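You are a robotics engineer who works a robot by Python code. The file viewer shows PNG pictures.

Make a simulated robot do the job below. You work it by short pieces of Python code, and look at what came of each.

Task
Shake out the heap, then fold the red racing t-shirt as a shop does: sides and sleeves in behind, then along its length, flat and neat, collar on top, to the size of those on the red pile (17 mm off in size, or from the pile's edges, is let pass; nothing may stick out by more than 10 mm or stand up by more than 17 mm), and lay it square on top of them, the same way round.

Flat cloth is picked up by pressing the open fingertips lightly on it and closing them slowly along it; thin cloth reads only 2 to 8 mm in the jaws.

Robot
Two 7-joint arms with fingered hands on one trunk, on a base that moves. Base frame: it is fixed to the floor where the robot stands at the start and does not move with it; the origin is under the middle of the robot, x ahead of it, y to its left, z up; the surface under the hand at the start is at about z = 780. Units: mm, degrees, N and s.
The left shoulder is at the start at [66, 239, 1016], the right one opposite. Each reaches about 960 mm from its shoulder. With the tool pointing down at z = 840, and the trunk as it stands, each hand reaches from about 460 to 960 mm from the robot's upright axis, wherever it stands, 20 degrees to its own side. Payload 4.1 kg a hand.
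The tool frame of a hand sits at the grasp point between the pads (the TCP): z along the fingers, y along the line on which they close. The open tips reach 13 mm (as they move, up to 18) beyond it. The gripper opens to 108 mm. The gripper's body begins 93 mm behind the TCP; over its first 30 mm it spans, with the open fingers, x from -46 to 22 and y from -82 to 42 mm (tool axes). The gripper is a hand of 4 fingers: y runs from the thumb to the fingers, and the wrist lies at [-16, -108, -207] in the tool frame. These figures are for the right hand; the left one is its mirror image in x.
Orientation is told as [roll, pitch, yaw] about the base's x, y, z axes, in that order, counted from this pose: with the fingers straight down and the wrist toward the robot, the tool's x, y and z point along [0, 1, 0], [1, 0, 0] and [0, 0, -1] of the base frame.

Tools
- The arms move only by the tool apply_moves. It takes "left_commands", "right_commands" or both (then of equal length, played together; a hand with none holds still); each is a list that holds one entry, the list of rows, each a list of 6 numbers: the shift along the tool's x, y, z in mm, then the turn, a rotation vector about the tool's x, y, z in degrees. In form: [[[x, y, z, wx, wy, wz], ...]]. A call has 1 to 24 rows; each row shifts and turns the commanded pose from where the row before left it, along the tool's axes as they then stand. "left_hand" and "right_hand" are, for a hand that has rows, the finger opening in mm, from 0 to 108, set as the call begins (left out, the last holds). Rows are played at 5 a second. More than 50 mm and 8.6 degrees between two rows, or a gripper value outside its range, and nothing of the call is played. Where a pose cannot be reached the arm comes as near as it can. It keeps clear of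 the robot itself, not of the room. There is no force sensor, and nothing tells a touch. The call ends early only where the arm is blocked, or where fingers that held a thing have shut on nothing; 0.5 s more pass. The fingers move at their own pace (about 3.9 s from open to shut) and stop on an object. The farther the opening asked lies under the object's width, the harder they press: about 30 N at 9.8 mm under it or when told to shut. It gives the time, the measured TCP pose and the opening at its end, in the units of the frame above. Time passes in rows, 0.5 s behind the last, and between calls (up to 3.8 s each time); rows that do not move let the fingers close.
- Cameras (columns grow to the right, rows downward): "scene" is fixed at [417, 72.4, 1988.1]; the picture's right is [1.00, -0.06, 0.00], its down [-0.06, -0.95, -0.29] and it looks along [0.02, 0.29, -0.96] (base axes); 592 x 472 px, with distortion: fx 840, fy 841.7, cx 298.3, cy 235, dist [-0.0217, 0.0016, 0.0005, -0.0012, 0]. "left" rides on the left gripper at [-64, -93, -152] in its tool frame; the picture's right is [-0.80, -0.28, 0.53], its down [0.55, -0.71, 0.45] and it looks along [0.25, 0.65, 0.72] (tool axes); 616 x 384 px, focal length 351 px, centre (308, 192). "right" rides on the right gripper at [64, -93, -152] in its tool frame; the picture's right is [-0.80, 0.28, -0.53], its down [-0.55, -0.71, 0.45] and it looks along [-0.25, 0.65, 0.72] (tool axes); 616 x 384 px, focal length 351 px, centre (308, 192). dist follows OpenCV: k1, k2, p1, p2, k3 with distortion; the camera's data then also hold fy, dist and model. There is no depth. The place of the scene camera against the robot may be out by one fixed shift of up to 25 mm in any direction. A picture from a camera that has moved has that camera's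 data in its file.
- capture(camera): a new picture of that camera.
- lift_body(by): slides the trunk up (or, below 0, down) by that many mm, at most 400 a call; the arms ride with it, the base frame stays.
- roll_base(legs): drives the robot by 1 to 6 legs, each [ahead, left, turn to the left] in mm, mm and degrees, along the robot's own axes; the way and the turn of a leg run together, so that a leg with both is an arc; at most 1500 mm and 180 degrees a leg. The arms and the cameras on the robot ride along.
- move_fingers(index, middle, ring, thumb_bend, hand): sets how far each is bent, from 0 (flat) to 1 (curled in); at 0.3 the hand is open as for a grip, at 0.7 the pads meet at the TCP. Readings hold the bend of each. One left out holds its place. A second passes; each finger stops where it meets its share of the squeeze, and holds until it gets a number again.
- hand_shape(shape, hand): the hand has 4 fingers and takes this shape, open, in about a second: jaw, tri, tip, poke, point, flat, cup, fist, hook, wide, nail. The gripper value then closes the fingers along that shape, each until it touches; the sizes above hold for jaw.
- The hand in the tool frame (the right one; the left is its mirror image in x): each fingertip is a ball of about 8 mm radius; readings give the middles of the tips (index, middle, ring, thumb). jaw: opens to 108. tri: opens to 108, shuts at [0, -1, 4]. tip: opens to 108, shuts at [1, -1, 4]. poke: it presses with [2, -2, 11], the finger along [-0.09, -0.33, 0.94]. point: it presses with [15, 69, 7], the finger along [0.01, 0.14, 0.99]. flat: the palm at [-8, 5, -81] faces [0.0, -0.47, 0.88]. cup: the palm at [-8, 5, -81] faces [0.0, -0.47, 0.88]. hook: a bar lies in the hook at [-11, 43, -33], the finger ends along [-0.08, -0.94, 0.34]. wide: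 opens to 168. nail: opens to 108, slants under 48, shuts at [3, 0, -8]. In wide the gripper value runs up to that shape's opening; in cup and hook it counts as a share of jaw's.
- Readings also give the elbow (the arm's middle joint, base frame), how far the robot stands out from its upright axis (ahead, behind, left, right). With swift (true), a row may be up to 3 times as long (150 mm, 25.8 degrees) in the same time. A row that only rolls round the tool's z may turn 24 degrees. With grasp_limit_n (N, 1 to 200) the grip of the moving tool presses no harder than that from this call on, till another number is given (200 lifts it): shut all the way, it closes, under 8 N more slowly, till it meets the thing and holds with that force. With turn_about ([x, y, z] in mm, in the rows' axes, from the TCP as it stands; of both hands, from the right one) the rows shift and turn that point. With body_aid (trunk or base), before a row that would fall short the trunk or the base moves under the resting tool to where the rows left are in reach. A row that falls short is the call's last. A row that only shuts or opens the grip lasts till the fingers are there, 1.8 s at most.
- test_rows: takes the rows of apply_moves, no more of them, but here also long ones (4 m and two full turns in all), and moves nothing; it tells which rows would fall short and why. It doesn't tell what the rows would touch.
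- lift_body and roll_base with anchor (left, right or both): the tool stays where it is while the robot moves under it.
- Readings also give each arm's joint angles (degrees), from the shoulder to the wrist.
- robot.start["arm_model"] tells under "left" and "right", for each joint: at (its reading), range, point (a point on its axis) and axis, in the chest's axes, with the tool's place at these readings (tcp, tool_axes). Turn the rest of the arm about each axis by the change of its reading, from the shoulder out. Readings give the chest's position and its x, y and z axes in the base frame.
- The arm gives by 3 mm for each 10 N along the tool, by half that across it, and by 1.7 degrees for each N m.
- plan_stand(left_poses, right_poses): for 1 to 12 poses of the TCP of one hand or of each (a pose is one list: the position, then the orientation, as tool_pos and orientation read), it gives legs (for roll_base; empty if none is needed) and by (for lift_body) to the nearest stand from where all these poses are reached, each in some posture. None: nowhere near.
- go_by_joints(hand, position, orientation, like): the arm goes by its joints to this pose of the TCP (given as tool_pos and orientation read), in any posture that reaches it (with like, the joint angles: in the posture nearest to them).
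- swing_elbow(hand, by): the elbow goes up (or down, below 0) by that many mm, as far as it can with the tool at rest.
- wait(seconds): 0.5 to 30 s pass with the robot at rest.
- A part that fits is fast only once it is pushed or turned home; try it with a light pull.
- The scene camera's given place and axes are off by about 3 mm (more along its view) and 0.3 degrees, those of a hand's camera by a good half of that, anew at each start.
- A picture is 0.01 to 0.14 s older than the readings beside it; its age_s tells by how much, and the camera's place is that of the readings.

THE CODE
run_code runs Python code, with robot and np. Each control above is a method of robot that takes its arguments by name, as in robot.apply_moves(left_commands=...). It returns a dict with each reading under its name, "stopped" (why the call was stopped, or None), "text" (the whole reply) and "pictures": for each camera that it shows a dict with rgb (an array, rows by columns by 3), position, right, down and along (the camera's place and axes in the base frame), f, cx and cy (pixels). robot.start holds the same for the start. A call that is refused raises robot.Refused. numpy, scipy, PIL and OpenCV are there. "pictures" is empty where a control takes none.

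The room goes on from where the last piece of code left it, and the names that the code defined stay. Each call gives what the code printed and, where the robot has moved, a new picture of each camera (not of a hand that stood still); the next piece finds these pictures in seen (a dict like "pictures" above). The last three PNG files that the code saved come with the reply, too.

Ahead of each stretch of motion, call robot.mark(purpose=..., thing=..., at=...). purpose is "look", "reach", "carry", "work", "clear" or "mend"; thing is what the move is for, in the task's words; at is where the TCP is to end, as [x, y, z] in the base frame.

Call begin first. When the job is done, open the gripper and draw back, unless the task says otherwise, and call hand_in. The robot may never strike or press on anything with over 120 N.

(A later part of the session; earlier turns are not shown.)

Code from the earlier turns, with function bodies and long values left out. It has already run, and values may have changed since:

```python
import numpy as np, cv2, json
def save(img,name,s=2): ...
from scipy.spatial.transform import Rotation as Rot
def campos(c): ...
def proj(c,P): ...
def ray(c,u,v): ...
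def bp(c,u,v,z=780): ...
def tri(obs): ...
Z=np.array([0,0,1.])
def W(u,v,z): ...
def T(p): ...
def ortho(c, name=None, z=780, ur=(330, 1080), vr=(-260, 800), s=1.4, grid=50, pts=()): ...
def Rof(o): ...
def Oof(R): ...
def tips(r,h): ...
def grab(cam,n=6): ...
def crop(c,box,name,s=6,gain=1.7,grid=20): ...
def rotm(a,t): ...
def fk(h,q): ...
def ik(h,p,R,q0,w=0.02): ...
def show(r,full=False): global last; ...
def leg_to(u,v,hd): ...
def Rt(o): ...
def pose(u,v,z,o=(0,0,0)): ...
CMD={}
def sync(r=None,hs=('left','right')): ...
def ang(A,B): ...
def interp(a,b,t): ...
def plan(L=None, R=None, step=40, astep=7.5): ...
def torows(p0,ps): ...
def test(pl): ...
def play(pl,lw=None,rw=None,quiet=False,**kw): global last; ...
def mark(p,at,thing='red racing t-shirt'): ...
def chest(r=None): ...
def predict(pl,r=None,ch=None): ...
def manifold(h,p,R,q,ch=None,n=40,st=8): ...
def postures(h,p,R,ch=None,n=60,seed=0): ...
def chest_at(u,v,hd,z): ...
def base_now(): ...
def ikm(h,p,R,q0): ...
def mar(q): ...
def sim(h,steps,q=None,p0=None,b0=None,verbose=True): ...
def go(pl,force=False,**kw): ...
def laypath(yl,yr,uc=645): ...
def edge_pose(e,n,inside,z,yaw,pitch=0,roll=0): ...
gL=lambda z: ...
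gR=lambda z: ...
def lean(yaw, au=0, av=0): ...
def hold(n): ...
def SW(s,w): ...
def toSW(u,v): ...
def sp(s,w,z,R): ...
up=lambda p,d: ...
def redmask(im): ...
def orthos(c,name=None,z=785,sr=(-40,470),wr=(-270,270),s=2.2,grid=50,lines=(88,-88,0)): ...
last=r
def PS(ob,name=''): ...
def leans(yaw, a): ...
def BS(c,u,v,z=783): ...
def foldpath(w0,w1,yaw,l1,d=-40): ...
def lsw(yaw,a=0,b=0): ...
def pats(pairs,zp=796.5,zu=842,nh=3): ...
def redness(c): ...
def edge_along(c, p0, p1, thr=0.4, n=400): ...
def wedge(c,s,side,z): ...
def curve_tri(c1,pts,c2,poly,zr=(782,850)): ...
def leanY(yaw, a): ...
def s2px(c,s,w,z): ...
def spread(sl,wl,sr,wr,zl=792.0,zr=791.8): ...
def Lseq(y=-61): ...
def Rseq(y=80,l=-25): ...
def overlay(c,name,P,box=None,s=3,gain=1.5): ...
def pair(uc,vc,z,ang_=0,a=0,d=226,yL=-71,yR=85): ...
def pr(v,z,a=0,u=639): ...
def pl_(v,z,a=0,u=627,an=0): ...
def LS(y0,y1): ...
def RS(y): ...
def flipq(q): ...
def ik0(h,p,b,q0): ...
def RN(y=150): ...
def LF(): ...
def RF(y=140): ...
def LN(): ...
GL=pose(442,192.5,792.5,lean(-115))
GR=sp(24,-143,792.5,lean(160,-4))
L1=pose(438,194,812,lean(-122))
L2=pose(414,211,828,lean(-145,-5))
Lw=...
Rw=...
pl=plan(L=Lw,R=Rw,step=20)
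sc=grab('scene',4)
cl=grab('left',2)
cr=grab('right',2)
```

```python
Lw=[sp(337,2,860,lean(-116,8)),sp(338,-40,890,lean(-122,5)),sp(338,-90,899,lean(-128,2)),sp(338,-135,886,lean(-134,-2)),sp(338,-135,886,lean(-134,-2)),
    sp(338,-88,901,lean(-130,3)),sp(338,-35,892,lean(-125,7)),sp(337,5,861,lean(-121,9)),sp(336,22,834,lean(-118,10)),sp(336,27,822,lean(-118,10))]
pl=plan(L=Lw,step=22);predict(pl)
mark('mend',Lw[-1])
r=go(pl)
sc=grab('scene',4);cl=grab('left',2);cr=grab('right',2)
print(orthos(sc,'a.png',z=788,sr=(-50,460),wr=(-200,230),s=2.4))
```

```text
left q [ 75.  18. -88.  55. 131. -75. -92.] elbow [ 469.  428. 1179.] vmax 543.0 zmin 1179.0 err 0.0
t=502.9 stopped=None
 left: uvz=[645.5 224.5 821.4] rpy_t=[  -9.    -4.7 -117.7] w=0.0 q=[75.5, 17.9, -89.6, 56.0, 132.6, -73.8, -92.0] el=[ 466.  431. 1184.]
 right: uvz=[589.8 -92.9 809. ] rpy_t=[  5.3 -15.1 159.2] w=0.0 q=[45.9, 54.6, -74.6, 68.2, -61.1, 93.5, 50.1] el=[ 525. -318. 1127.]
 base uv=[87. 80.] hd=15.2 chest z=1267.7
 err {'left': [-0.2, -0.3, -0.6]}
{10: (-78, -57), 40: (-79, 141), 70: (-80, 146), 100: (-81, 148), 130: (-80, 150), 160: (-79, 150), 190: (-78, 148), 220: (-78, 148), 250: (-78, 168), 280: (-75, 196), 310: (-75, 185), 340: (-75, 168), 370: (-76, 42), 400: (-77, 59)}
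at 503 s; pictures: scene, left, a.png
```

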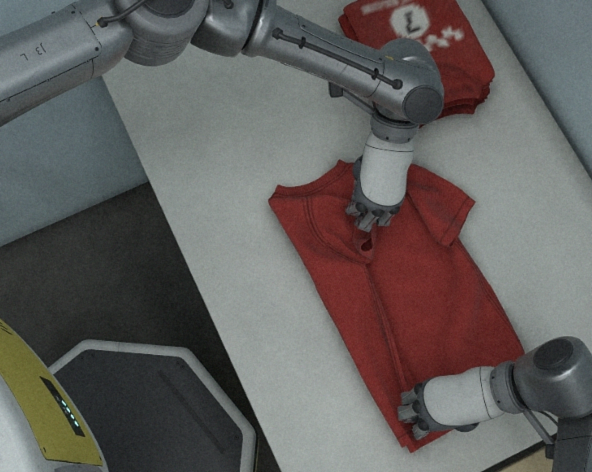

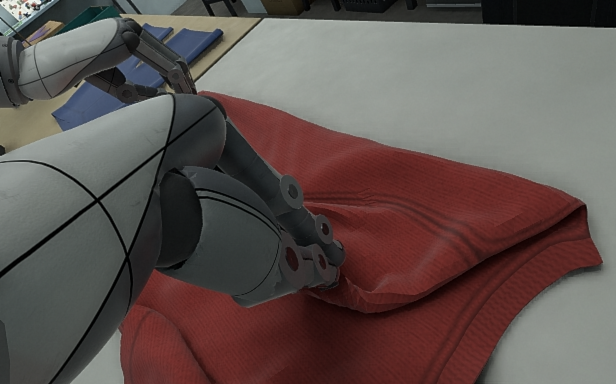

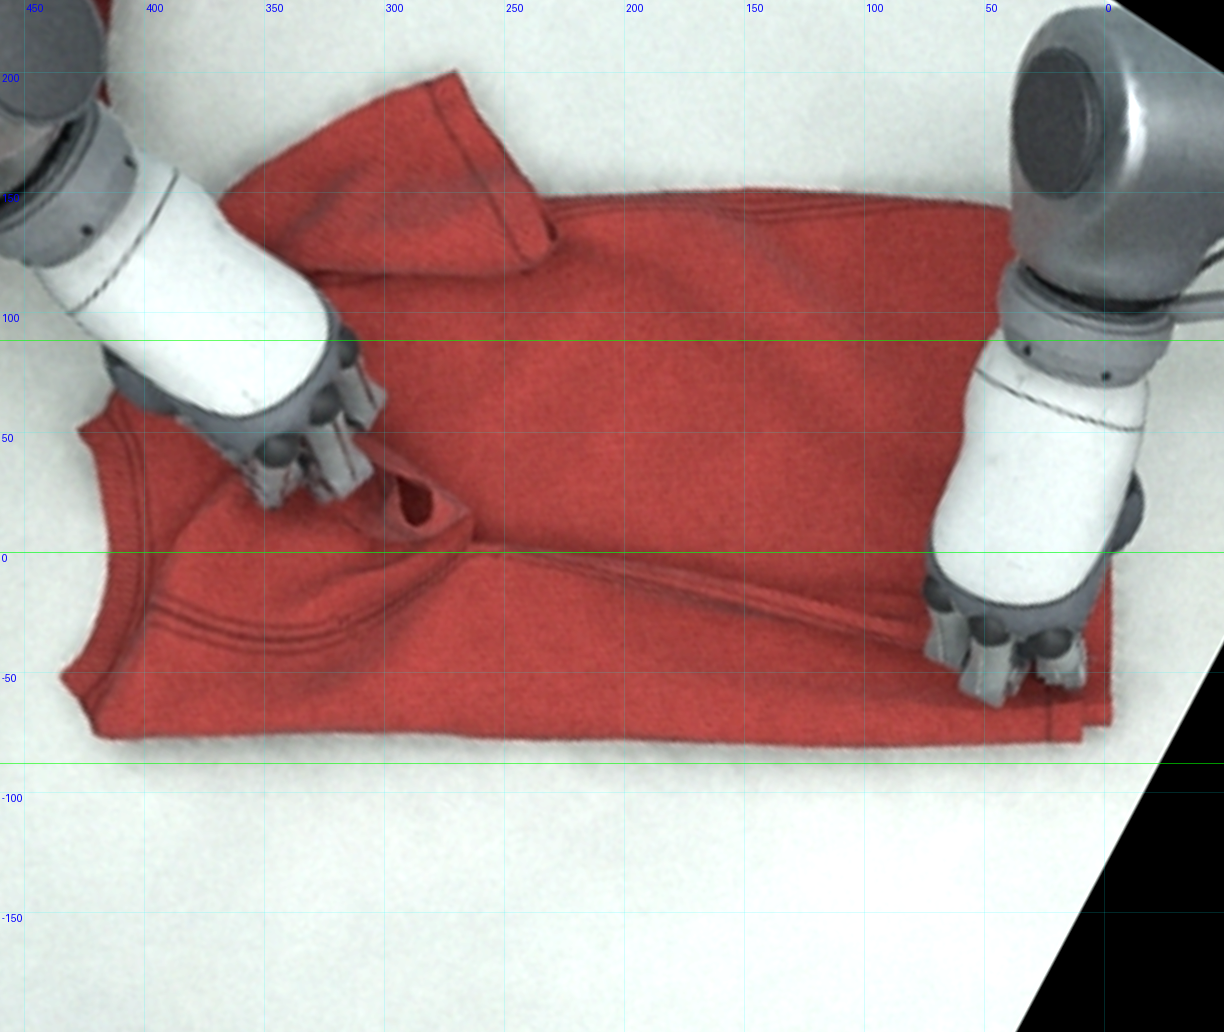

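```python
mark('work',sp(21,-36,807,lean(160,12)))
go(plan(L=[sp(336,29,818,lean(-118,10))],R=[sp(21,-36,807,lean(160,12))],step=4),quiet=True)
sc=grab('scene',3);print(orthos(sc,None,z=788))
Lw=[CMD['left']]*3+[sp(336,34,816,lean(-116,6)),sp(335,44,814,lean(-112,1)),sp(334,56,812,lean(-108,-4)),sp(332,68,812,lean(-104,-8)),sp(330,78,818,lean(-100,-9)),sp(328,86,840,lean(-94,-9)),sp(322,100,868,lean(-86,-9))]
Rw=[CMD['right']]*3+[sp(21,-32,806,lean(160,6)),sp(21,-24,805,lean(160,0)),sp(21,-14,805,lean(160,-6)),sp(21,-4,805,lean(160,-10)),sp(21,6,812,lean(158,-11)),sp(20,25,838,lean(154,-10)),sp(18,60,865,lean(148,-8))]
pl={'left':Lw,'right':Rw};predict(pl)
mark('clear',Lw[-1])
r=go(pl,lw=28,rw=26)
sc=grab('scene',4);cl=grab('left',2);cr=grab('right',2)
print(orthos(sc,'a.png',z=788,sr=(-50,460),wr=(-200,230),s=2.4))
```

```text
{10: (-74, -50), 40: (-75, 138), 70: (-77, 147), 100: (-77, 149), 130: (-77, 150), 160: (-76, 150), 190: (-76, 149), 220: (-76, 148), 250: (-76, 168), 280: (-74, 196), 310: (-73, 185), 340: (-74, 168), 370: (-75, 45), 400: (-76, 270)}
left q [  86.   30. -103.   82.  125.  -26.  -60.] elbow [ 464.  485. 1268.] vmax 487.0 zmin 1178.0 err 0.0
right q [ 50.  63. -68.  76. -68.  78.  60.] elbow [ 530. -350. 1179.] vmax -323.0 zmin 1129.0 err 0.0
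t=507.4 stopped=None
 left: uvz=[718.7 214.3 868. ] rpy_t=[  8.9  -0.6 -86.1] w=27.4 q=[85.9, 29.8, -102.9, 83.2, 123.7, -26.0, -58.4] el=[ 459.  488. 1270.]
 right: uvz=[693.2 -90.8 865.9] rpy_t=[ -4.1   6.7 147.7] w=25.9 q=[50.2, 63.2, -68.2, 76.3, -67.7, 77.6, 59.8] el=[ 525. -350. 1183.]
 base uv=[87. 80.] hd=15.2 chest z=1267.2
 err {'left': [-0.6, 0.1, 0.0], 'right': [0.0, 0.5, 0.9]}
{10: (-67, 58), 40: (-70, 34), 70: (-71, 148), 100: (-73, 149), 130: (-75, 150), 160: (-76, 150), 190: (-77, 149), 220: (-77, 148), 250: (-77, 168), 280: (-75, 196), 310: (-75, 185), 340: (-75, 111), 370: (-77, 113), 400: (-77, 88)}
at 507 s; pictures: scene, right, left, a.png
```

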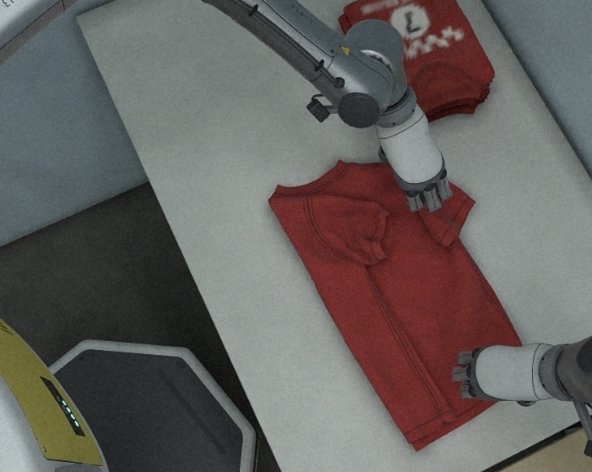

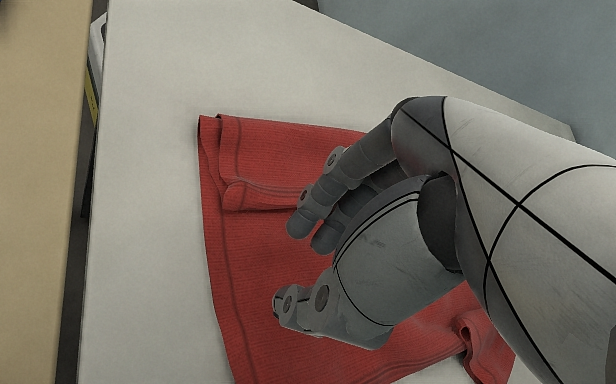

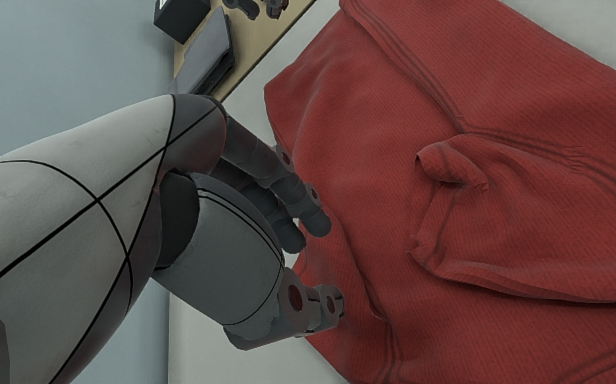

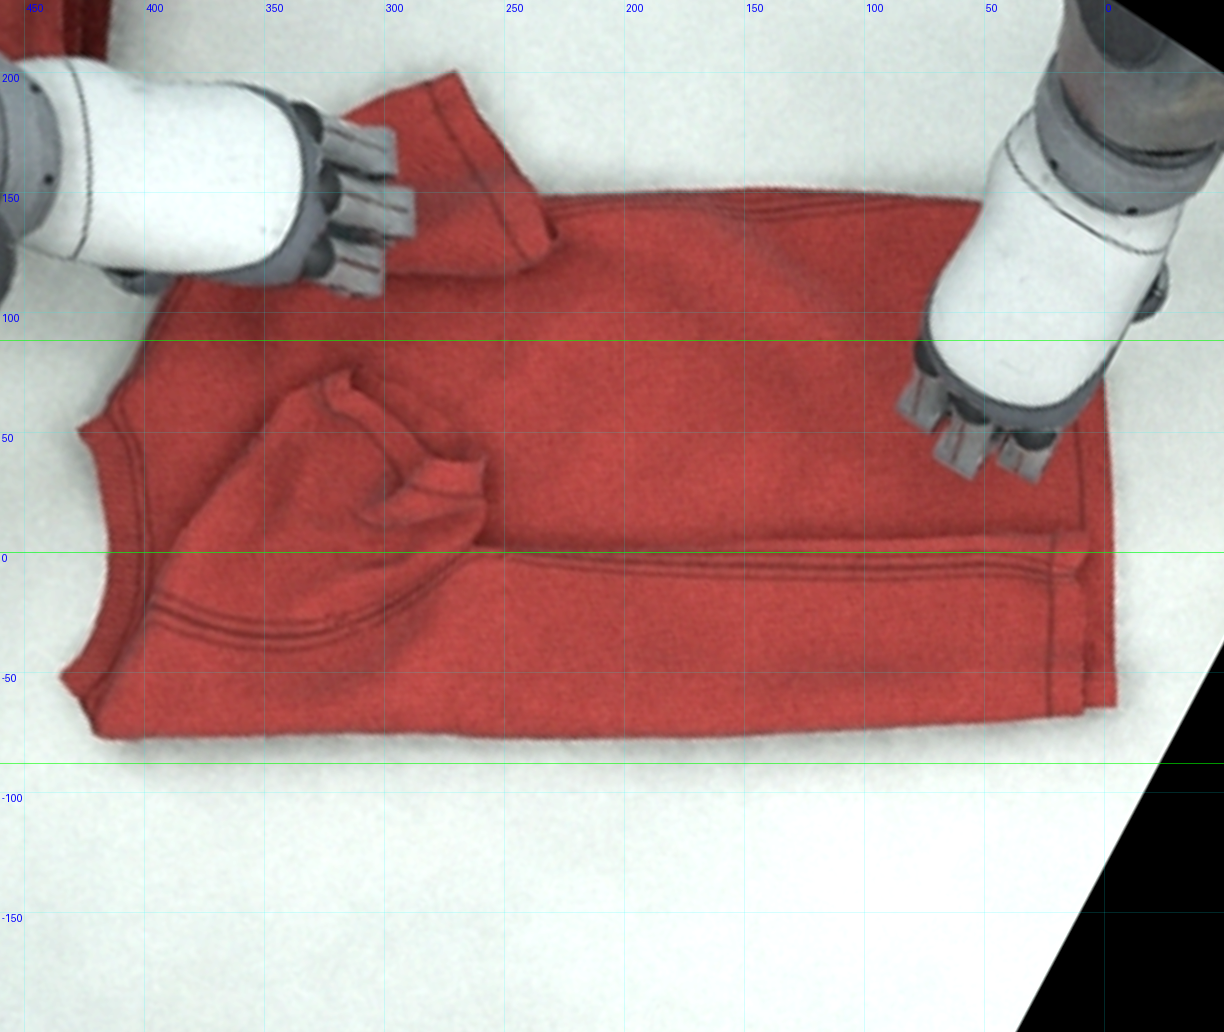

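```python
GL=sp(275,186,792.5,lean(-30,-4));GR=sp(28,133,792.5,lean(142,-7))
Lw=[sp(300,150,862,lean(-55,-8)),up(GL,45)];Rw=[sp(24,105,858,lean(145,-8)),up(GR,45)]
pl=plan(L=Lw,R=Rw,step=30);predict(pl)
sim('left',[(p,None) for p in Lw+[GL,sp(318,215,830,lean(0,-5)),sp(325,90,905,lean(0,-15)),sp(325,-10,822,lean(0,-26)),sp(325,-60,815,lean(0,-5))]])
sim('right',[(p,None) for p in Rw+[GR,sp(22,92,828,lean(145,-14)),sp(22,60,808,lean(148,-22)),sp(22,20,806,lean(148,5))]])
mark('reach',GL)
r=go(pl,lw=32,rw=32)
sc=grab('scene',3);cl=grab('left',2);cr=grab('right',2)
overlay(cl,'a.png',tips(last,'left')-Z*48,box=(220,150,500,384),s=4,gain=2.0)
overlay(cr,'b.png',tips(last,'right')-Z*48,box=(150,150,430,384),s=4)
```

```text
left q [ 103.   -2. -146.   64.  164.    6.  -10.] elbow [ 494.  269. 1300.] vmax 476.0 zmin 1275.0 err 0.0
right q [ 54.  52. -69.  53. -65.  81.  53.] elbow [ 559. -288. 1153.] vmax -288.0 zmin 1153.0 err 0.0
  l [770. 194. 862.] q [  98.   16. -127.   78.  142.    2.  -33.] el [ 492.  388. 1319.] vmax 473 marg 20 err 0.0
  l [807. 171. 838.] q [ 102.   -3. -146.   64.  164.    6.  -10.] el [ 493.  270. 1299.] vmax 349 marg 0 err 0.0
  l [807. 171. 792.] q [  96.   -5. -147.   56.  164.    5.  -12.] el [ 491.  270. 1253.] vmax 270 marg 0 err 0.1
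  l [834. 215. 830.] q [  95.    0. -147.   51.  164.   -1.    9.] el [ 495.  304. 1260.] vmax 304 marg 0 err 72.9
  l [709. 217. 905.] q [ 112.   12. -147.  101.  164.   40.    4.] el [ 483.  343. 1395.] vmax 343 marg 0 err 103.7
  l [609. 212. 822.] q [  21.   25.  -51.  115.  164.   64. -125.] el [217. 499. 945.] vmax 499 marg 0 err 107.0
  l [559. 210. 815.] q [  -0.   -5.  -25.  117.  164.   77. -172.] el [128. 292. 888.] vmax 312 marg 0 err 34.1
  r [738. -83. 858.] q [ 52.  58. -69.  64. -66.  80.  56.] el [ 547. -318. 1170.] vmax -318 marg 35 err 0.0
  r [766. -78. 838.] q [ 53.  52. -69.  53. -65.  81.  53.] el [ 558. -287. 1153.] vmax -287 marg 34 err 0.0
  r [766. -78. 792.] q [ 51.  48. -70.  46. -65.  79.  49.] el [ 557. -269. 1129.] vmax -269 marg 36 err 0.0
  r [725. -86. 828.] q [ 48.  60. -68.  71. -71.  71.  57.] el [ 531. -338. 1161.] vmax -338 marg 44 err 0.0
  r [693. -87. 808.] q [ 45.  64. -69.  83. -79.  60.  61.] el [ 510. -365. 1164.] vmax -365 marg 55 err 0.0
  r [653. -89. 806.] q [ 46.  56. -71.  65. -63.  84.  56.] el [ 530. -321. 1134.] vmax -321 marg 31 err 0.0
t=509.8 stopped=None
 left: uvz=[806.8 170.7 838. ] rpy_t=[  1.8  -3.2 -30.2] w=31.0 q=[103.3, -2.4, -146.1, 64.7, 163.8, 6.7, -9.5] el=[ 489.  271. 1305.]
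 right: uvz=[765.7 -77.5 838.2] rpy_t=[ -4.4   5.5 141.7] w=30.2 q=[53.4, 52.6, -68.8, 53.7, -65.3, 80.7, 53.5] el=[ 554. -290. 1157.]
 base uv=[87. 80.] hd=15.2 chest z=1268.4
 err {'left': [-0.5, -0.5, 0.5], 'right': [0.1, 0.5, 0.7]}
at 510 s; pictures: scene, right, left, a.png, b.png
```

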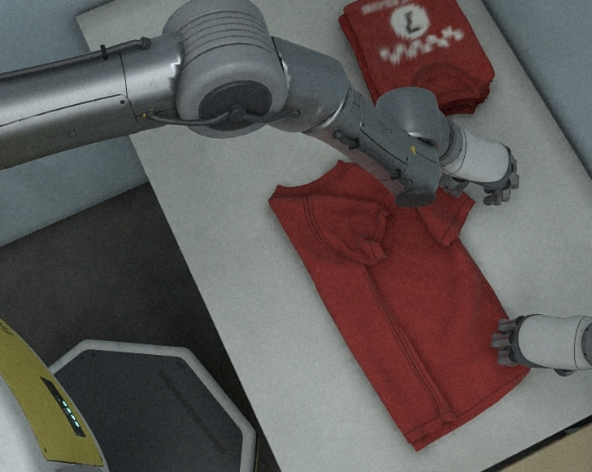

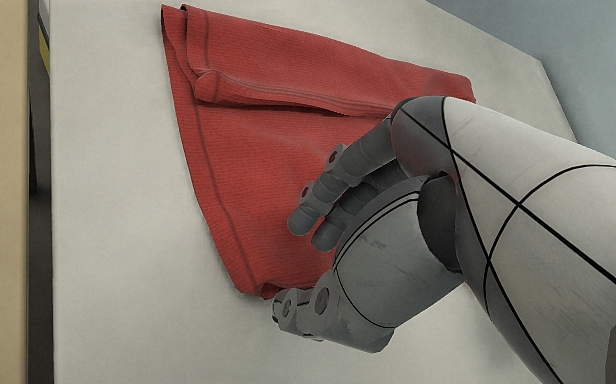

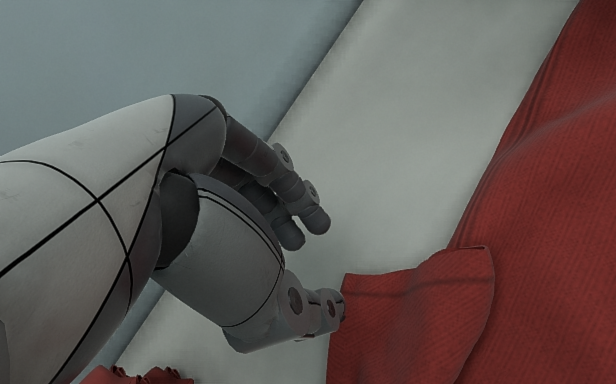

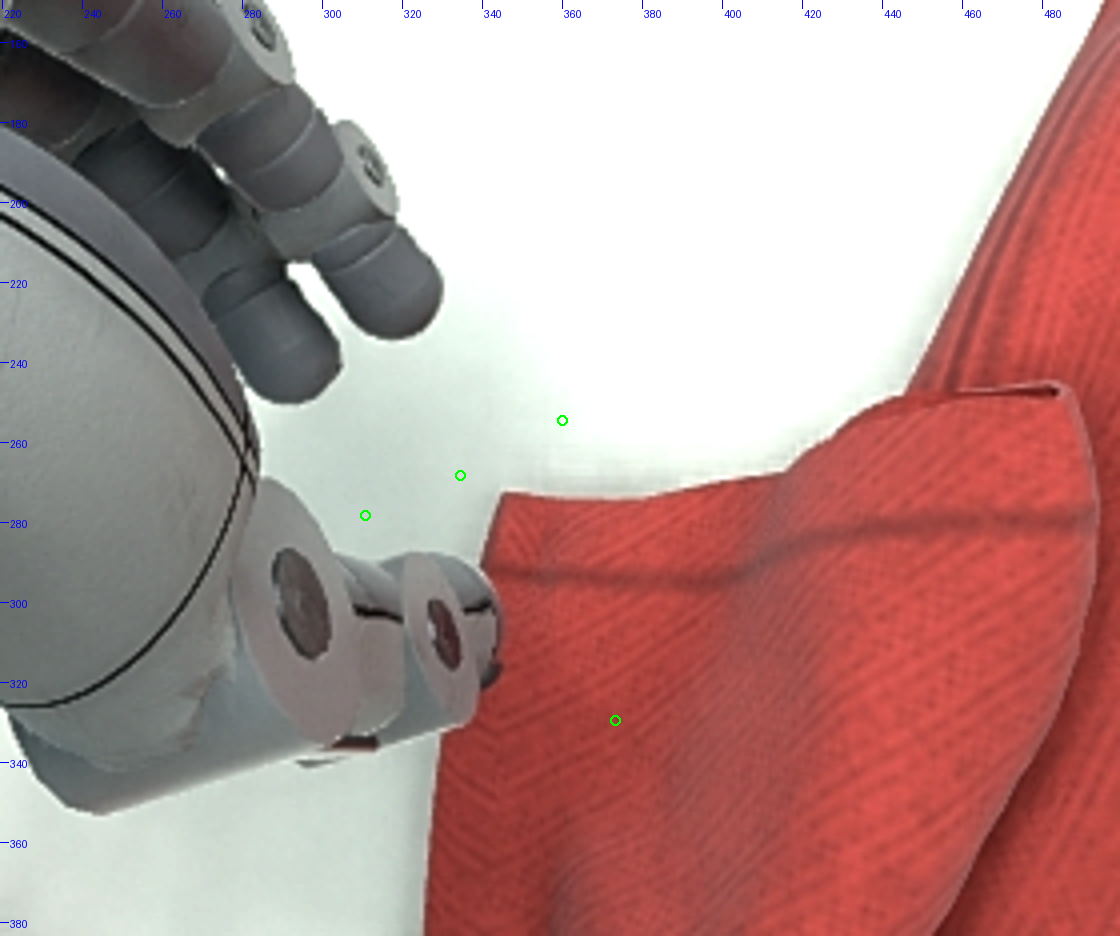

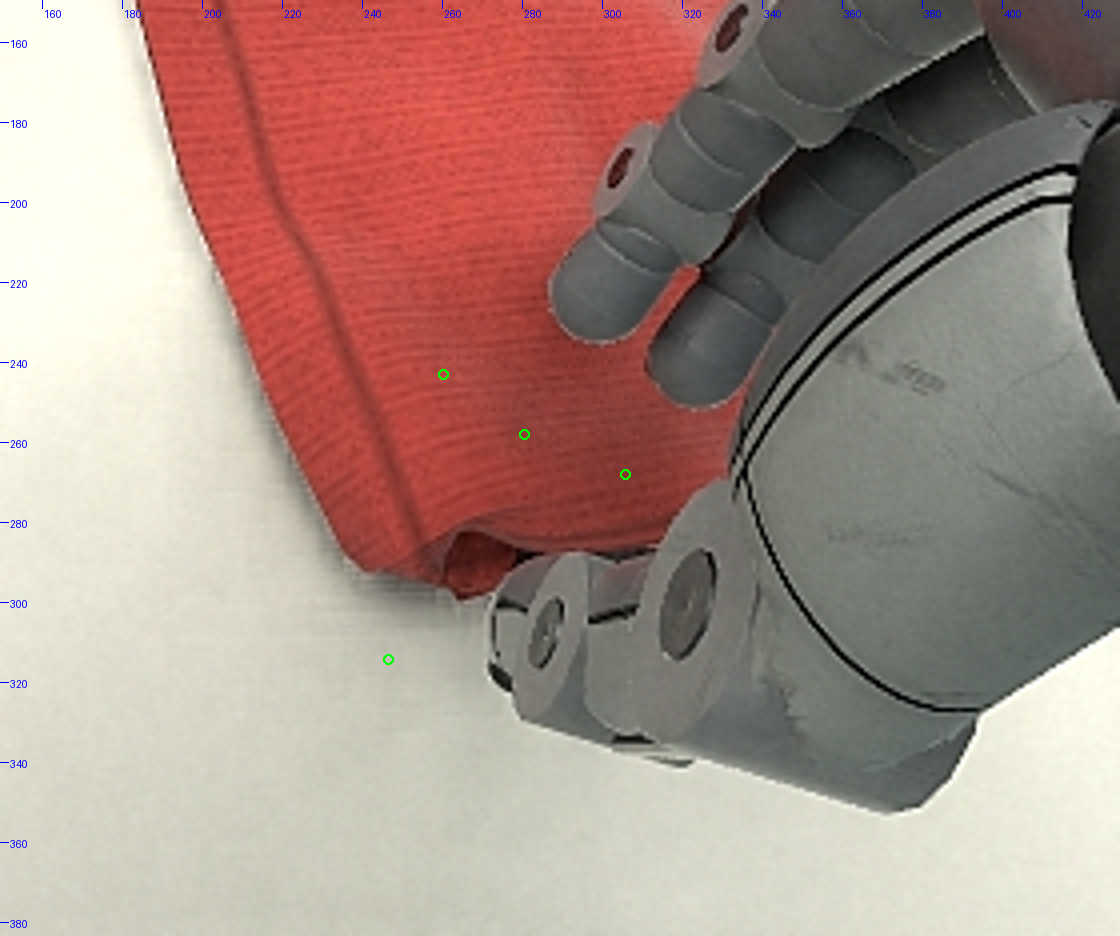

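```python
c_,A_=chest()
qn=np.array(last['left_joint angles'])
P_,R_=A_.T@(CMD['left'][0]-c_),A_.T@CMD['left'][1]
for q0 in [(80,0,-85,50,60,-25,50),(85,0,-100,55,70,-20,50),(90,0,-120,55,80,-10,50),(100,0,-140,60,0,-8,150)]:
    q,e=ik('left',P_,R_,np.array(q0,float));print(q.round(),round(e,1),T(c_+A_@fk('left',q)[2][3]).round())
    dev=[T(c_+A_@fk('left',qn+(q-qn)*t)[0])-T(CMD['left'][0]) for t in np.linspace(0,1,9)];print(np.round(dev).tolist())
# null-space walk
def nullwalk(h,q,sgn,n=60):
    out=[]
    for i in range(n):
        P,Q,pts,ax=fk(h,q);J=np.vstack([np.cross(ax,P-pts).T,ax.T*300]);v=np.linalg.svd(J)[2][-1]
        if i==0: v*=np.sign(v[2])*sgn
        elif v@vp<0: v=-v
        vp=v;q=q+v*4
        for _ in range(3):
            P,Q,pts,ax=fk(h,q);J=np.vstack([np.cross(ax,P-pts).T,ax.T*300])*np.pi/180
            q=q-np.linalg.pinv(J)@np.r_[P-P_,Rot.from_matrix(Q@R_.T).as_rotvec()*300]
        out.append(np.r_[q,T(c_+A_@fk(h,q)[2][3])])
    return np.array(out)
print(nullwalk('left',qn,1,90)[::8].round())
```

```text
[ 71.  19. -94.  71.  45. -31.  48.] 0.0 [ 458.  441. 1157.]
[[-1.0, -3.0, 3.0], [-30.0, -26.0, -21.0], [-51.0, -44.0, -35.0], [-65.0, -56.0, -42.0], [-68.0, -61.0, -44.0], [-62.0, -59.0, -40.0], [-48.0, -49.0, -32.0], [-26.0, -30.0, -19.0], [-0.0, -0.0, 0.0]]
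[  75.   19. -101.   71.   45.  -27.   56.] 0.0 [ 466.  437. 1179.]
[[-1.0, -3.0, 3.0], [-24.0, -20.0, -16.0], [-42.0, -33.0, -29.0], [-53.0, -41.0, -36.0], [-56.0, -45.0, -38.0], [-52.0, -42.0, -36.0], [-40.0, -35.0, -29.0], [-22.0, -21.0, -17.0], [-0.0, -0.0, 0.0]]
[  79.   19. -108.   70.   43.  -22.   63.] 0.0 [ 473.  430. 1198.]
[[-1.0, -3.0, 3.0], [-19.0, -15.0, -13.0], [-33.0, -24.0, -23.0], [-41.0, -29.0, -30.0], [-44.0, -31.0, -32.0], [-41.0, -29.0, -30.0], [-32.0, -23.0, -25.0], [-18.0, -13.0, -15.0], [-0.0, -0.0, 0.0]]
[  90.   13. -134.   59.   -9.   -1.  139.] 0.0 [ 492.  386. 1251.]
[[-1.0, -3.0, 3.0], [12.0, -7.0, 11.0], [21.0, -13.0, 18.0], [26.0, -17.0, 23.0], [26.0, -20.0, 25.0], [23.0, -21.0, 24.0], [17.0, -18.0, 19.0], [9.0, -11.0, 11.0], [-0.0, -0.0, 0.0]]
[[ 1.020e+02 -2.000e+00 -1.450e+02  6.400e+01  1.660e+02  6.000e+00
  -1.300e+01  4.950e+02  2.700e+02  1.301e+03]
 [ 1.020e+02 -1.000e+00 -1.430e+02  5.900e+01  1.870e+02  1.000e+00
  -3.600e+01  4.960e+02  2.770e+02  1.298e+03]
 [ 1.010e+02 -2.000e+00 -1.460e+02  5.400e+01  2.100e+02 -4.000e+00
  -5.700e+01  4.950e+02  2.740e+02  1.295e+03]
 [ 1.020e+02 -5.000e+00 -1.540e+02  5.000e+01  2.340e+02 -9.000e+00
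  -7.400e+01  4.930e+02  2.590e+02  1.292e+03]
 [ 1.030e+02 -1.000e+01 -1.700e+02  4.800e+01  2.580e+02 -1.800e+01
  -8.300e+01  4.870e+02  2.300e+02  1.286e+03]
 [ 1.030e+02 -1.900e+01 -1.910e+02  4.800e+01  2.790e+02 -2.700e+01
  -8.400e+01  4.740e+02  1.920e+02  1.269e+03]
 [ 1.000e+02 -2.700e+01 -2.140e+02  4.900e+01  2.950e+02 -3.700e+01
  -7.900e+01  4.560e+02  1.570e+02  1.239e+03]
 [ 9.200e+01 -3.400e+01 -2.390e+02  5.100e+01  3.090e+02 -4.500e+01
  -7.200e+01  4.360e+02  1.360e+02  1.200e+03]
 [ 8.100e+01 -3.800e+01 -2.640e+02  5.300e+01  3.200e+02 -5.100e+01
  -6.400e+01  4.170e+02  1.280e+02  1.160e+03]
 [ 6.900e+01 -3.900e+01 -2.900e+02  5.500e+01  3.300e+02 -5.600e+01
  -5.600e+01  4.000e+02  1.330e+02  1.119e+03]
 [ 5.700e+01 -3.600e+01 -3.160e+02  5.600e+01  3.400e+02 -6.000e+01
  -4.700e+01  3.860e+02  1.510e+02  1.079e+03]
 [ 4.700e+01 -2.900e+01 -3.410e+02  5.900e+01  3.520e+02 -6.300e+01
  -3.600e+01  3.750e+02  1.860e+02  1.040e+03]]
at 510 s; pictures: none, as the robot has not moved
```

```python
qL,e=ik('left',A_.T@(up(GL,80)[0]-c_),R_,np.array((79,19,-104,70,43,-25,60.)));print(qL.round())
_=sim('left',[(p,None) for p in [GL,sp(318,215,830,lean(-3,-5)),sp(325,90,905,lean(-3,-12)),sp(325,-10,822,lean(-3,-22)),sp(325,-60,815,lean(-3,-5))]],q=qL,p0=up(GL,80))
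sc2=grab('scene',6)
crop(sc2,(490,330,550,400),'a.png',s=14,gain=2.0,grid=10)
crop(cr,(215,255,295,320),'b.png',s=13,gain=1.9,grid=10)
```

```text
[  81.   21. -105.   75.   46.  -26.   60.]
  l [807. 171. 792.] q [  73.   14. -106.   63.   43.  -21.   58.] el [ 463.  416. 1154.] vmax 432 marg 37 err 0.0
  l [834. 215. 830.] q [ 70.  17. -96.  65.  32. -41.  80.] el [ 456.  432. 1148.] vmax 432 marg 39 err 0.0
  l [709. 217. 905.] q [ 67.  33. -93. 105.  13. -64.  94.] el [ 414.  534. 1162.] vmax 534 marg 39 err 0.0
  l [609. 212. 822.] q [  51.   33. -101.  109.  -18.  -72.  105.] el [ 350.  545. 1070.] vmax 545 marg 35 err 0.0
  l [559. 210. 815.] q [  54.   34. -100.  118.    2.  -75.  100.] el [ 361.  552. 1091.] vmax 552 marg 26 err 0.0
at 510 s; pictures: a.png, b.png
```

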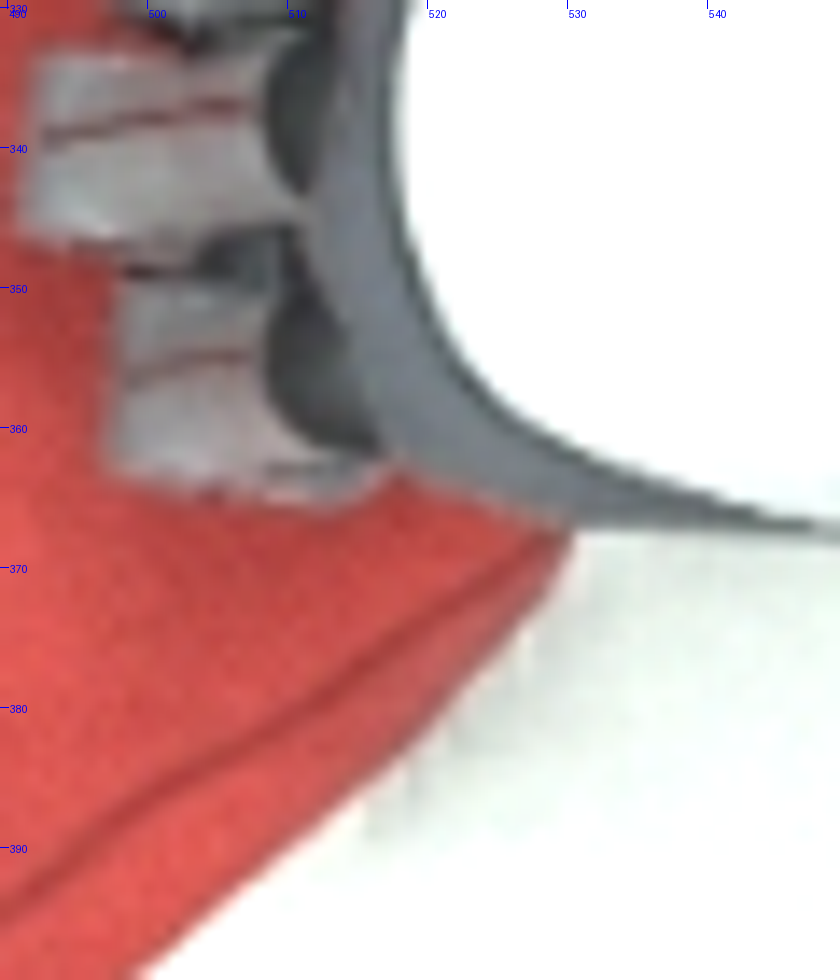

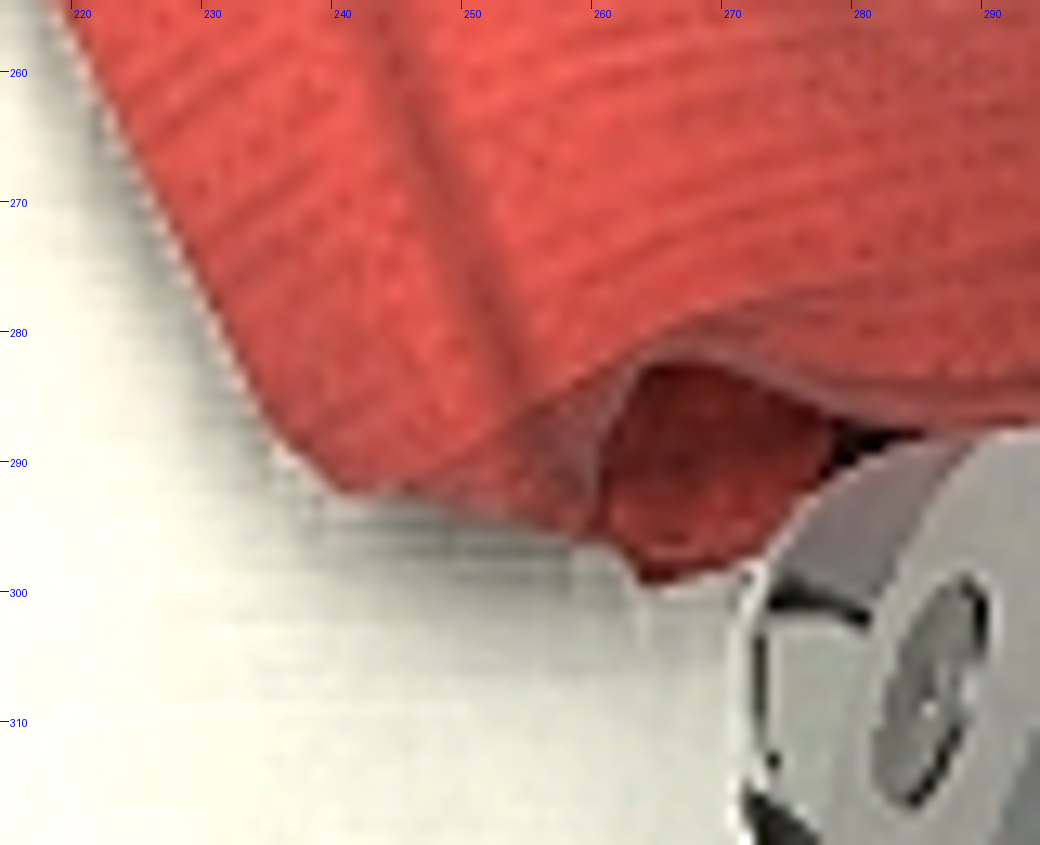

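```python
H=up(GL,80)
mark('mend',H)
go(plan(L=[H],step=18),quiet=True)
r=robot.go_by_joints(hand='left',position=[float(x) for x in H[0]],orientation=[float(x) for x in Oof(H[1])],like=[float(x) for x in qL]);show(r);sync(r,['left'])
```

```text
t=513.5 stopped=None
 left: uvz=[807.4 171.4 873. ] rpy_t=[  1.8  -3.3 -30.1] w=31.0 q=[79.3, 21.4, -101.6, 75.9, 46.7, -28.5, 57.2] el=[ 467.  450. 1211.]
 right: uvz=[765.7 -77.8 838. ] rpy_t=[ -4.4   5.5 141.7] w=30.2 q=[53.6, 52.7, -69.5, 53.6, -64.7, 80.4, 53.2] el=[ 554. -290. 1158.]
 base uv=[87. 80.] hd=15.2 chest z=1269.0
at 513 s; pictures: scene, left
```

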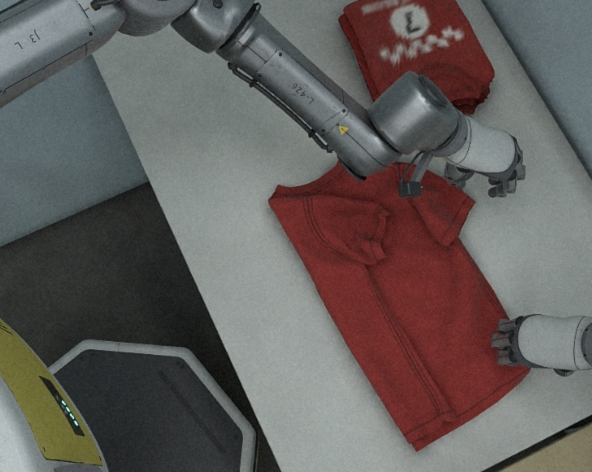

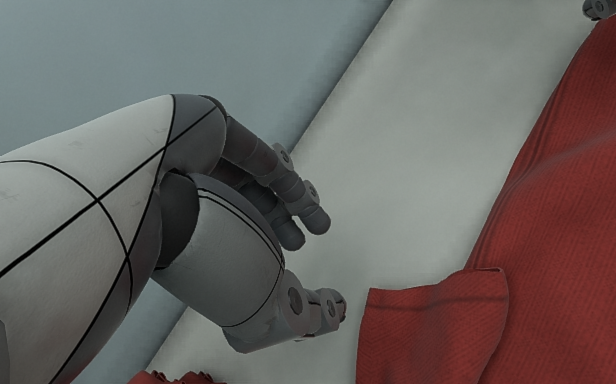

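```python
GL=sp(275,187,792.5,lean(-30,-1));GR=sp(31,134,792.7,lean(149,1))
mark('reach',GL)
go(plan(L=[up(GL,14),GL],R=[up(GR,16),GR],step=[20,5]),quiet=True)
play(hold(7),lw=0,rw=0,quiet=True)
L1=sp(282,190,810,lean(-24,-2));L2=sp(320,206,838,lean(-4,-4))
mark('work',L2)
r=go(plan(L=[L1,L2],R=[up(GR,5),sp(28,131,808,lean(149,-2))],step=[10,12]))
sc=grab('scene',4);cl=grab('left',2);cr=grab('right',2)
print(orthos(sc,'a.png',z=788,sr=(-50,460),wr=(-150,280),s=2.4))
```

```text
t=521.3 stopped=None
 left: uvz=[825.2 216.3 838. ] rpy_t=[ 0.4 -4.3 -3.9] w=0.0 q=[70.0, 19.1, -93.5, 70.3, 31.9, -44.4, 78.4] el=[ 450.  447. 1150.]
 right: uvz=[764.4 -77.9 808.6] rpy_t=[ -1.1   1.5 149.1] w=0.0 q=[55.3, 45.0, -72.7, 39.2, -64.5, 88.9, 42.3] el=[ 567. -242. 1139.]
 base uv=[87. 80.] hd=15.2 chest z=1268.8
 err {'left': [-0.0, -0.7, 0.0], 'right': [0.8, 0.2, 0.6]}
{10: (-60, 135), 40: (-63, 116), 70: (-65, 128), 100: (-67, 155), 130: (-69, 155), 160: (-71, 155), 190: (-72, 155), 220: (-73, 155), 250: (-73, 193), 280: (-72, 208), 310: (-72, 221), 340: (-73, 192), 370: (-74, 156), 400: (-74, 36)}
at 521 s; pictures: scene, right, left, a.png
```

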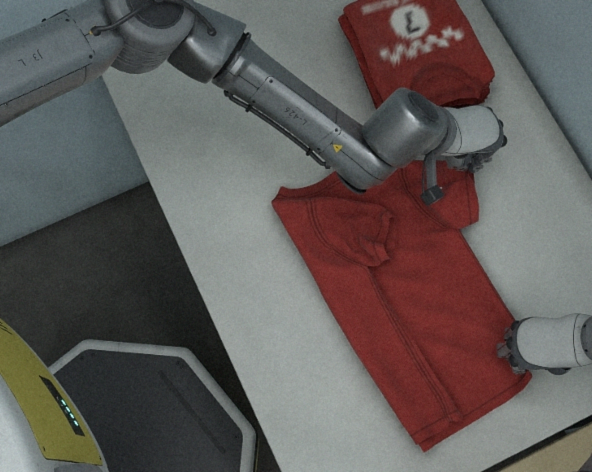

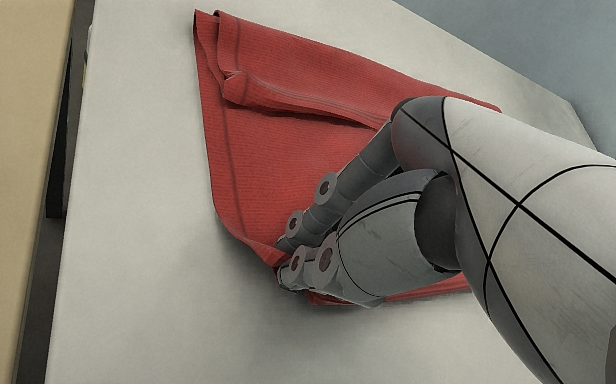

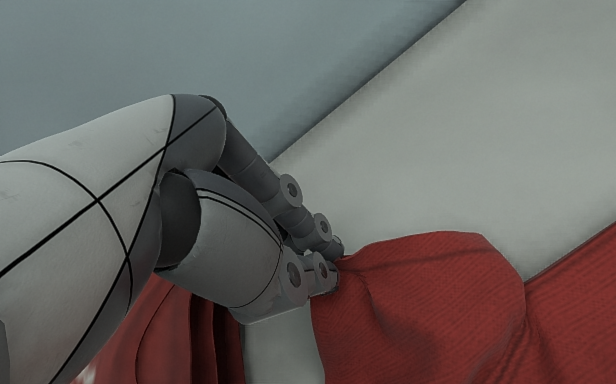

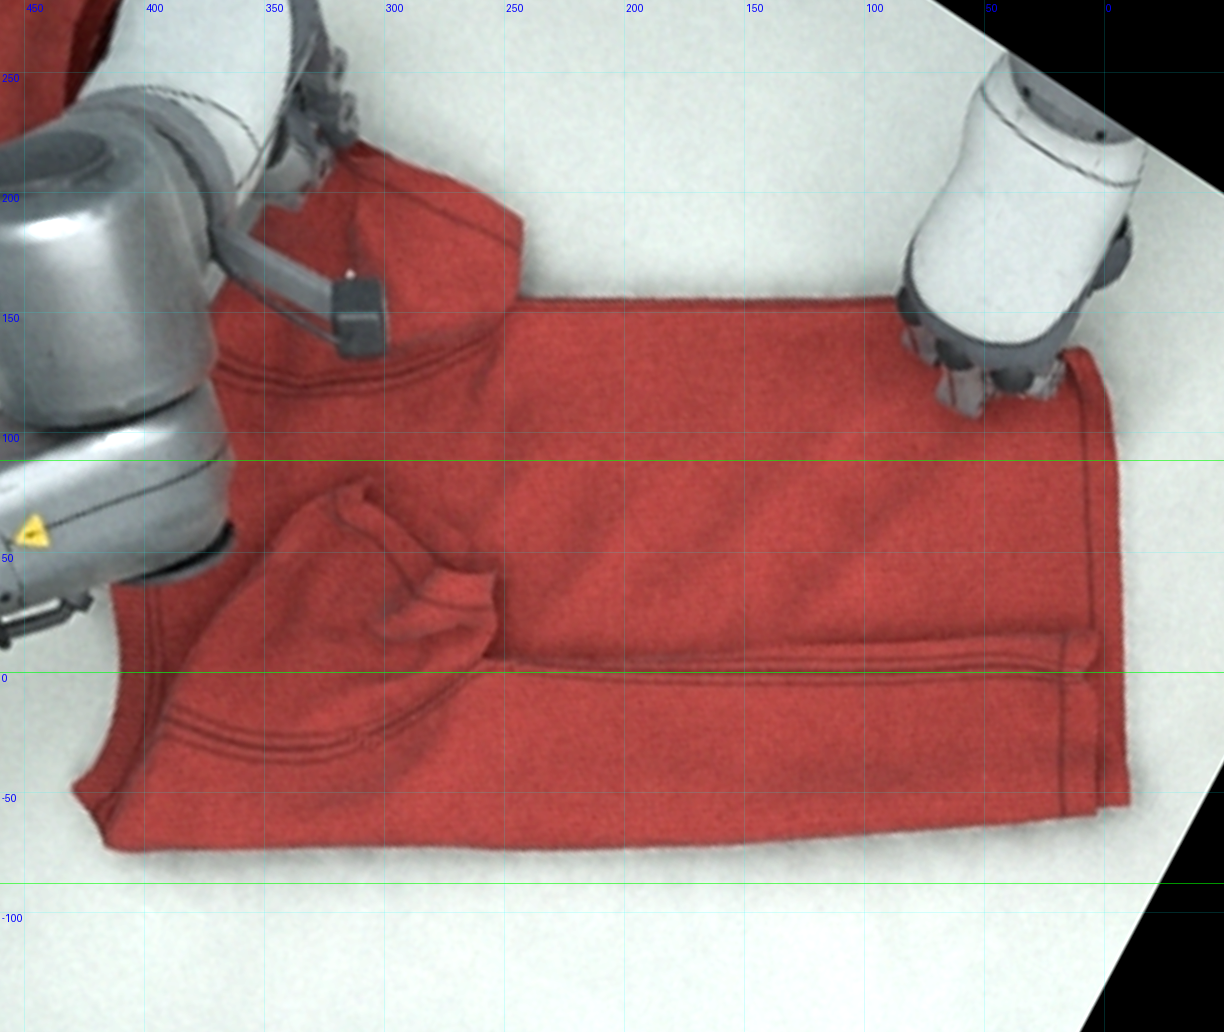

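```python
Lw=[sp(322,185,868,lean(-5,-7)),sp(324,145,893,lean(-7,-10)),sp(325,100,900,lean(-9,-14)),sp(325,57,888,lean(-11,-18)),sp(324,25,860,lean(-12,-22)),sp(324,12,838,lean(-13,-25)),sp(324,9,828,lean(-13,-26))]
Rw=[sp(27,123,818,lean(150,-5)),sp(26,111,825,lean(151,-9)),sp(25,99,826,lean(152,-13)),sp(25,89,822,lean(153,-16)),sp(25,83,817,lean(154,-19)),sp(25,80,813,lean(155,-21)),sp(25,79,811,lean(155,-22))]
pl=plan(L=Lw,R=Rw,step=20);predict(pl)
mark('work',Lw[-1])
r=go(pl)
sc=grab('scene',4);cl=grab('left',2);cr=grab('right',2)
print(orthos(sc,'a.png',z=790,sr=(-50,460),wr=(-150,200),s=2.4))
```

```text
left q [ 49.  35. -97. 106. -24. -62.  98.] elbow [ 339.  555. 1067.] vmax 558.0 zmin 1067.0 err 0.0
right q [ 49.  61. -72.  79. -79.  65.  56.] elbow [ 529. -346. 1168.] vmax -256.0 zmin 1141.0 err 0.0
t=525.4 stopped=None
 left: uvz=[627.4 211.7 827. ] rpy_t=[  6.4 -25.1 -14.7] w=0.0 q=[50.6, 34.8, -98.8, 106.1, -24.1, -62.9, 98.4] el=[ 341.  556. 1071.]
 right: uvz=[712.4 -83.2 811.4] rpy_t=[ -9.8  19.7 153.2] w=0.0 q=[49.0, 61.5, -71.7, 78.6, -79.0, 64.7, 55.7] el=[ 524. -344. 1171.]
 base uv=[87. 80.] hd=15.2 chest z=1268.6
 err {'left': [-0.9, -0.4, -1.0], 'right': [0.6, 0.2, 0.4]}
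{10: (-60, 50), 40: (-63, 30), 70: (-65, 113), 100: (-68, 116), 130: (-70, 113), 160: (-72, 111), 190: (-72, 109), 220: (-74, 108), 250: (-73, 107), 280: (-72, 105), 310: (-72, 102), 340: (-73, 100), 370: (55, 100), 400: (32, 95)}
at 525 s; pictures: scene, right, left, a.png
```

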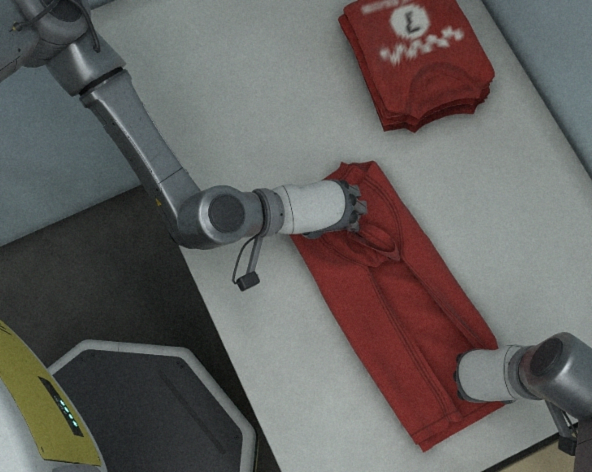

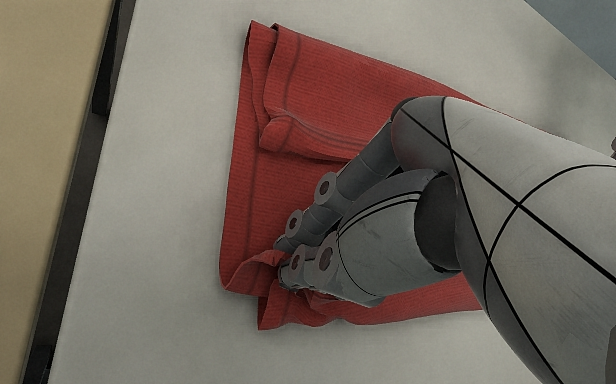

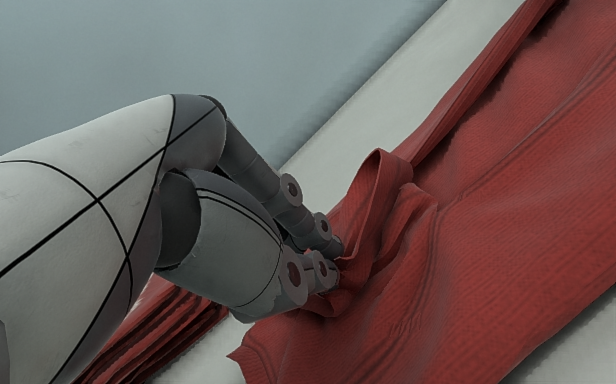

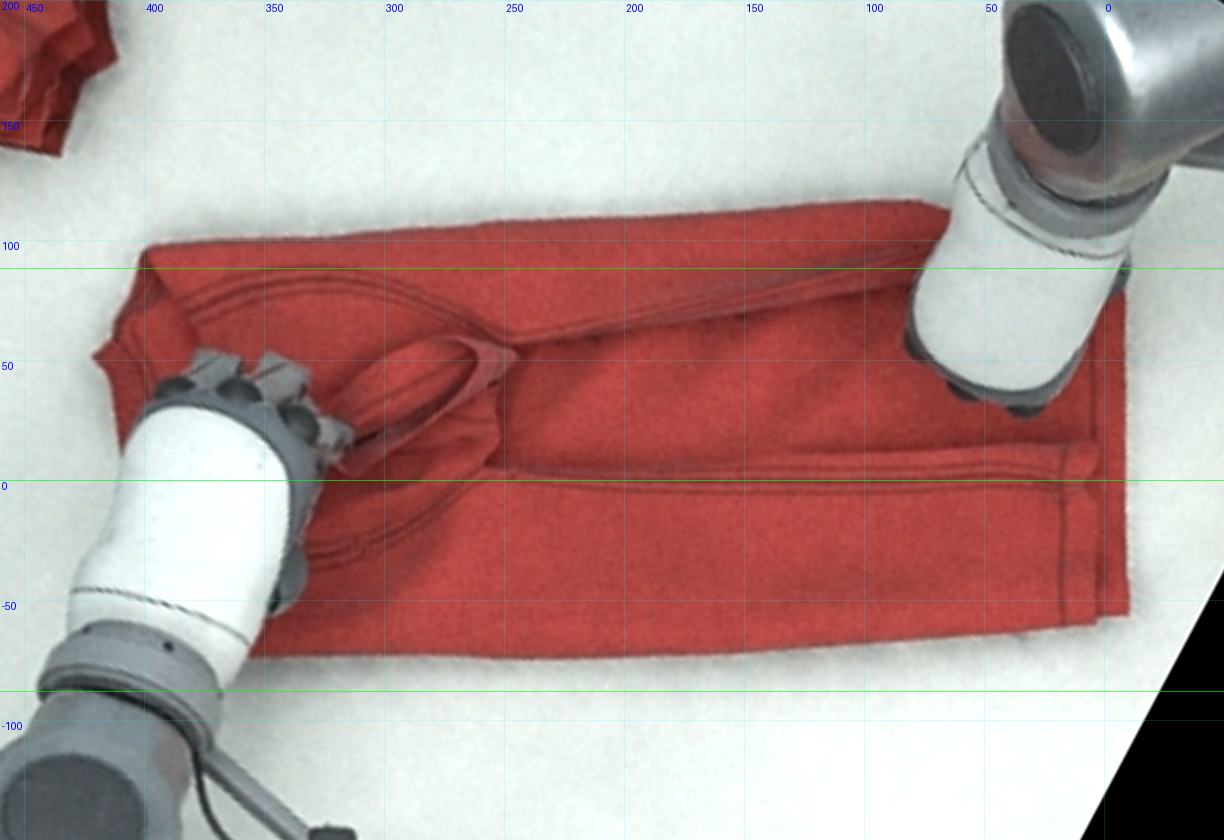

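```python
Lw=[sp(328,5,829,lean(-13,-26)),sp(330,2,826,lean(-13,-26))]
Rw=[sp(22,62,816,lean(155,-22)),sp(20,48,811,lean(155,-22))]
mark('work',Rw[-1])
r=go(plan(L=Lw,R=Rw,step=7))
sc=grab('scene',4);cl=grab('left',2);cr=grab('right',2)
print(orthos(sc,'a.png',z=792,sr=(-50,460),wr=(-150,200),s=2.4))
crop(cr,(180,120,500,384),'b.png',s=3.5,gain=1.8)
```

```text
t=527.3 stopped=None
 left: uvz=[620.3 217.5 824.5] rpy_t=[  6.4 -25.1 -14.7] w=0.0 q=[49.8, 35.7, -98.8, 106.8, -25.1, -62.8, 98.5] el=[ 334.  561. 1070.]
 right: uvz=[681.5 -90.5 811.3] rpy_t=[ -9.8  19.7 153.2] w=0.0 q=[47.0, 64.6, -71.9, 85.3, -80.5, 62.5, 58.9] el=[ 511. -363. 1177.]
 base uv=[87. 80.] hd=15.2 chest z=1268.6
 err {'left': [-0.7, -0.3, -1.5], 'right': [0.5, -0.7, 0.3]}
{10: (-69, 5), 40: (-71, -2), 70: (-71, 98), 100: (-72, 98), 130: (-73, 99), 160: (-75, 99), 190: (-75, 98), 220: (-75, 98), 250: (-75, 98), 280: (-72, 98), 310: (-72, 97), 340: (-73, 96), 370: (45, 97), 400: (31, 90)}
at 527 s; pictures: scene, right, left, a.png, b.png
```

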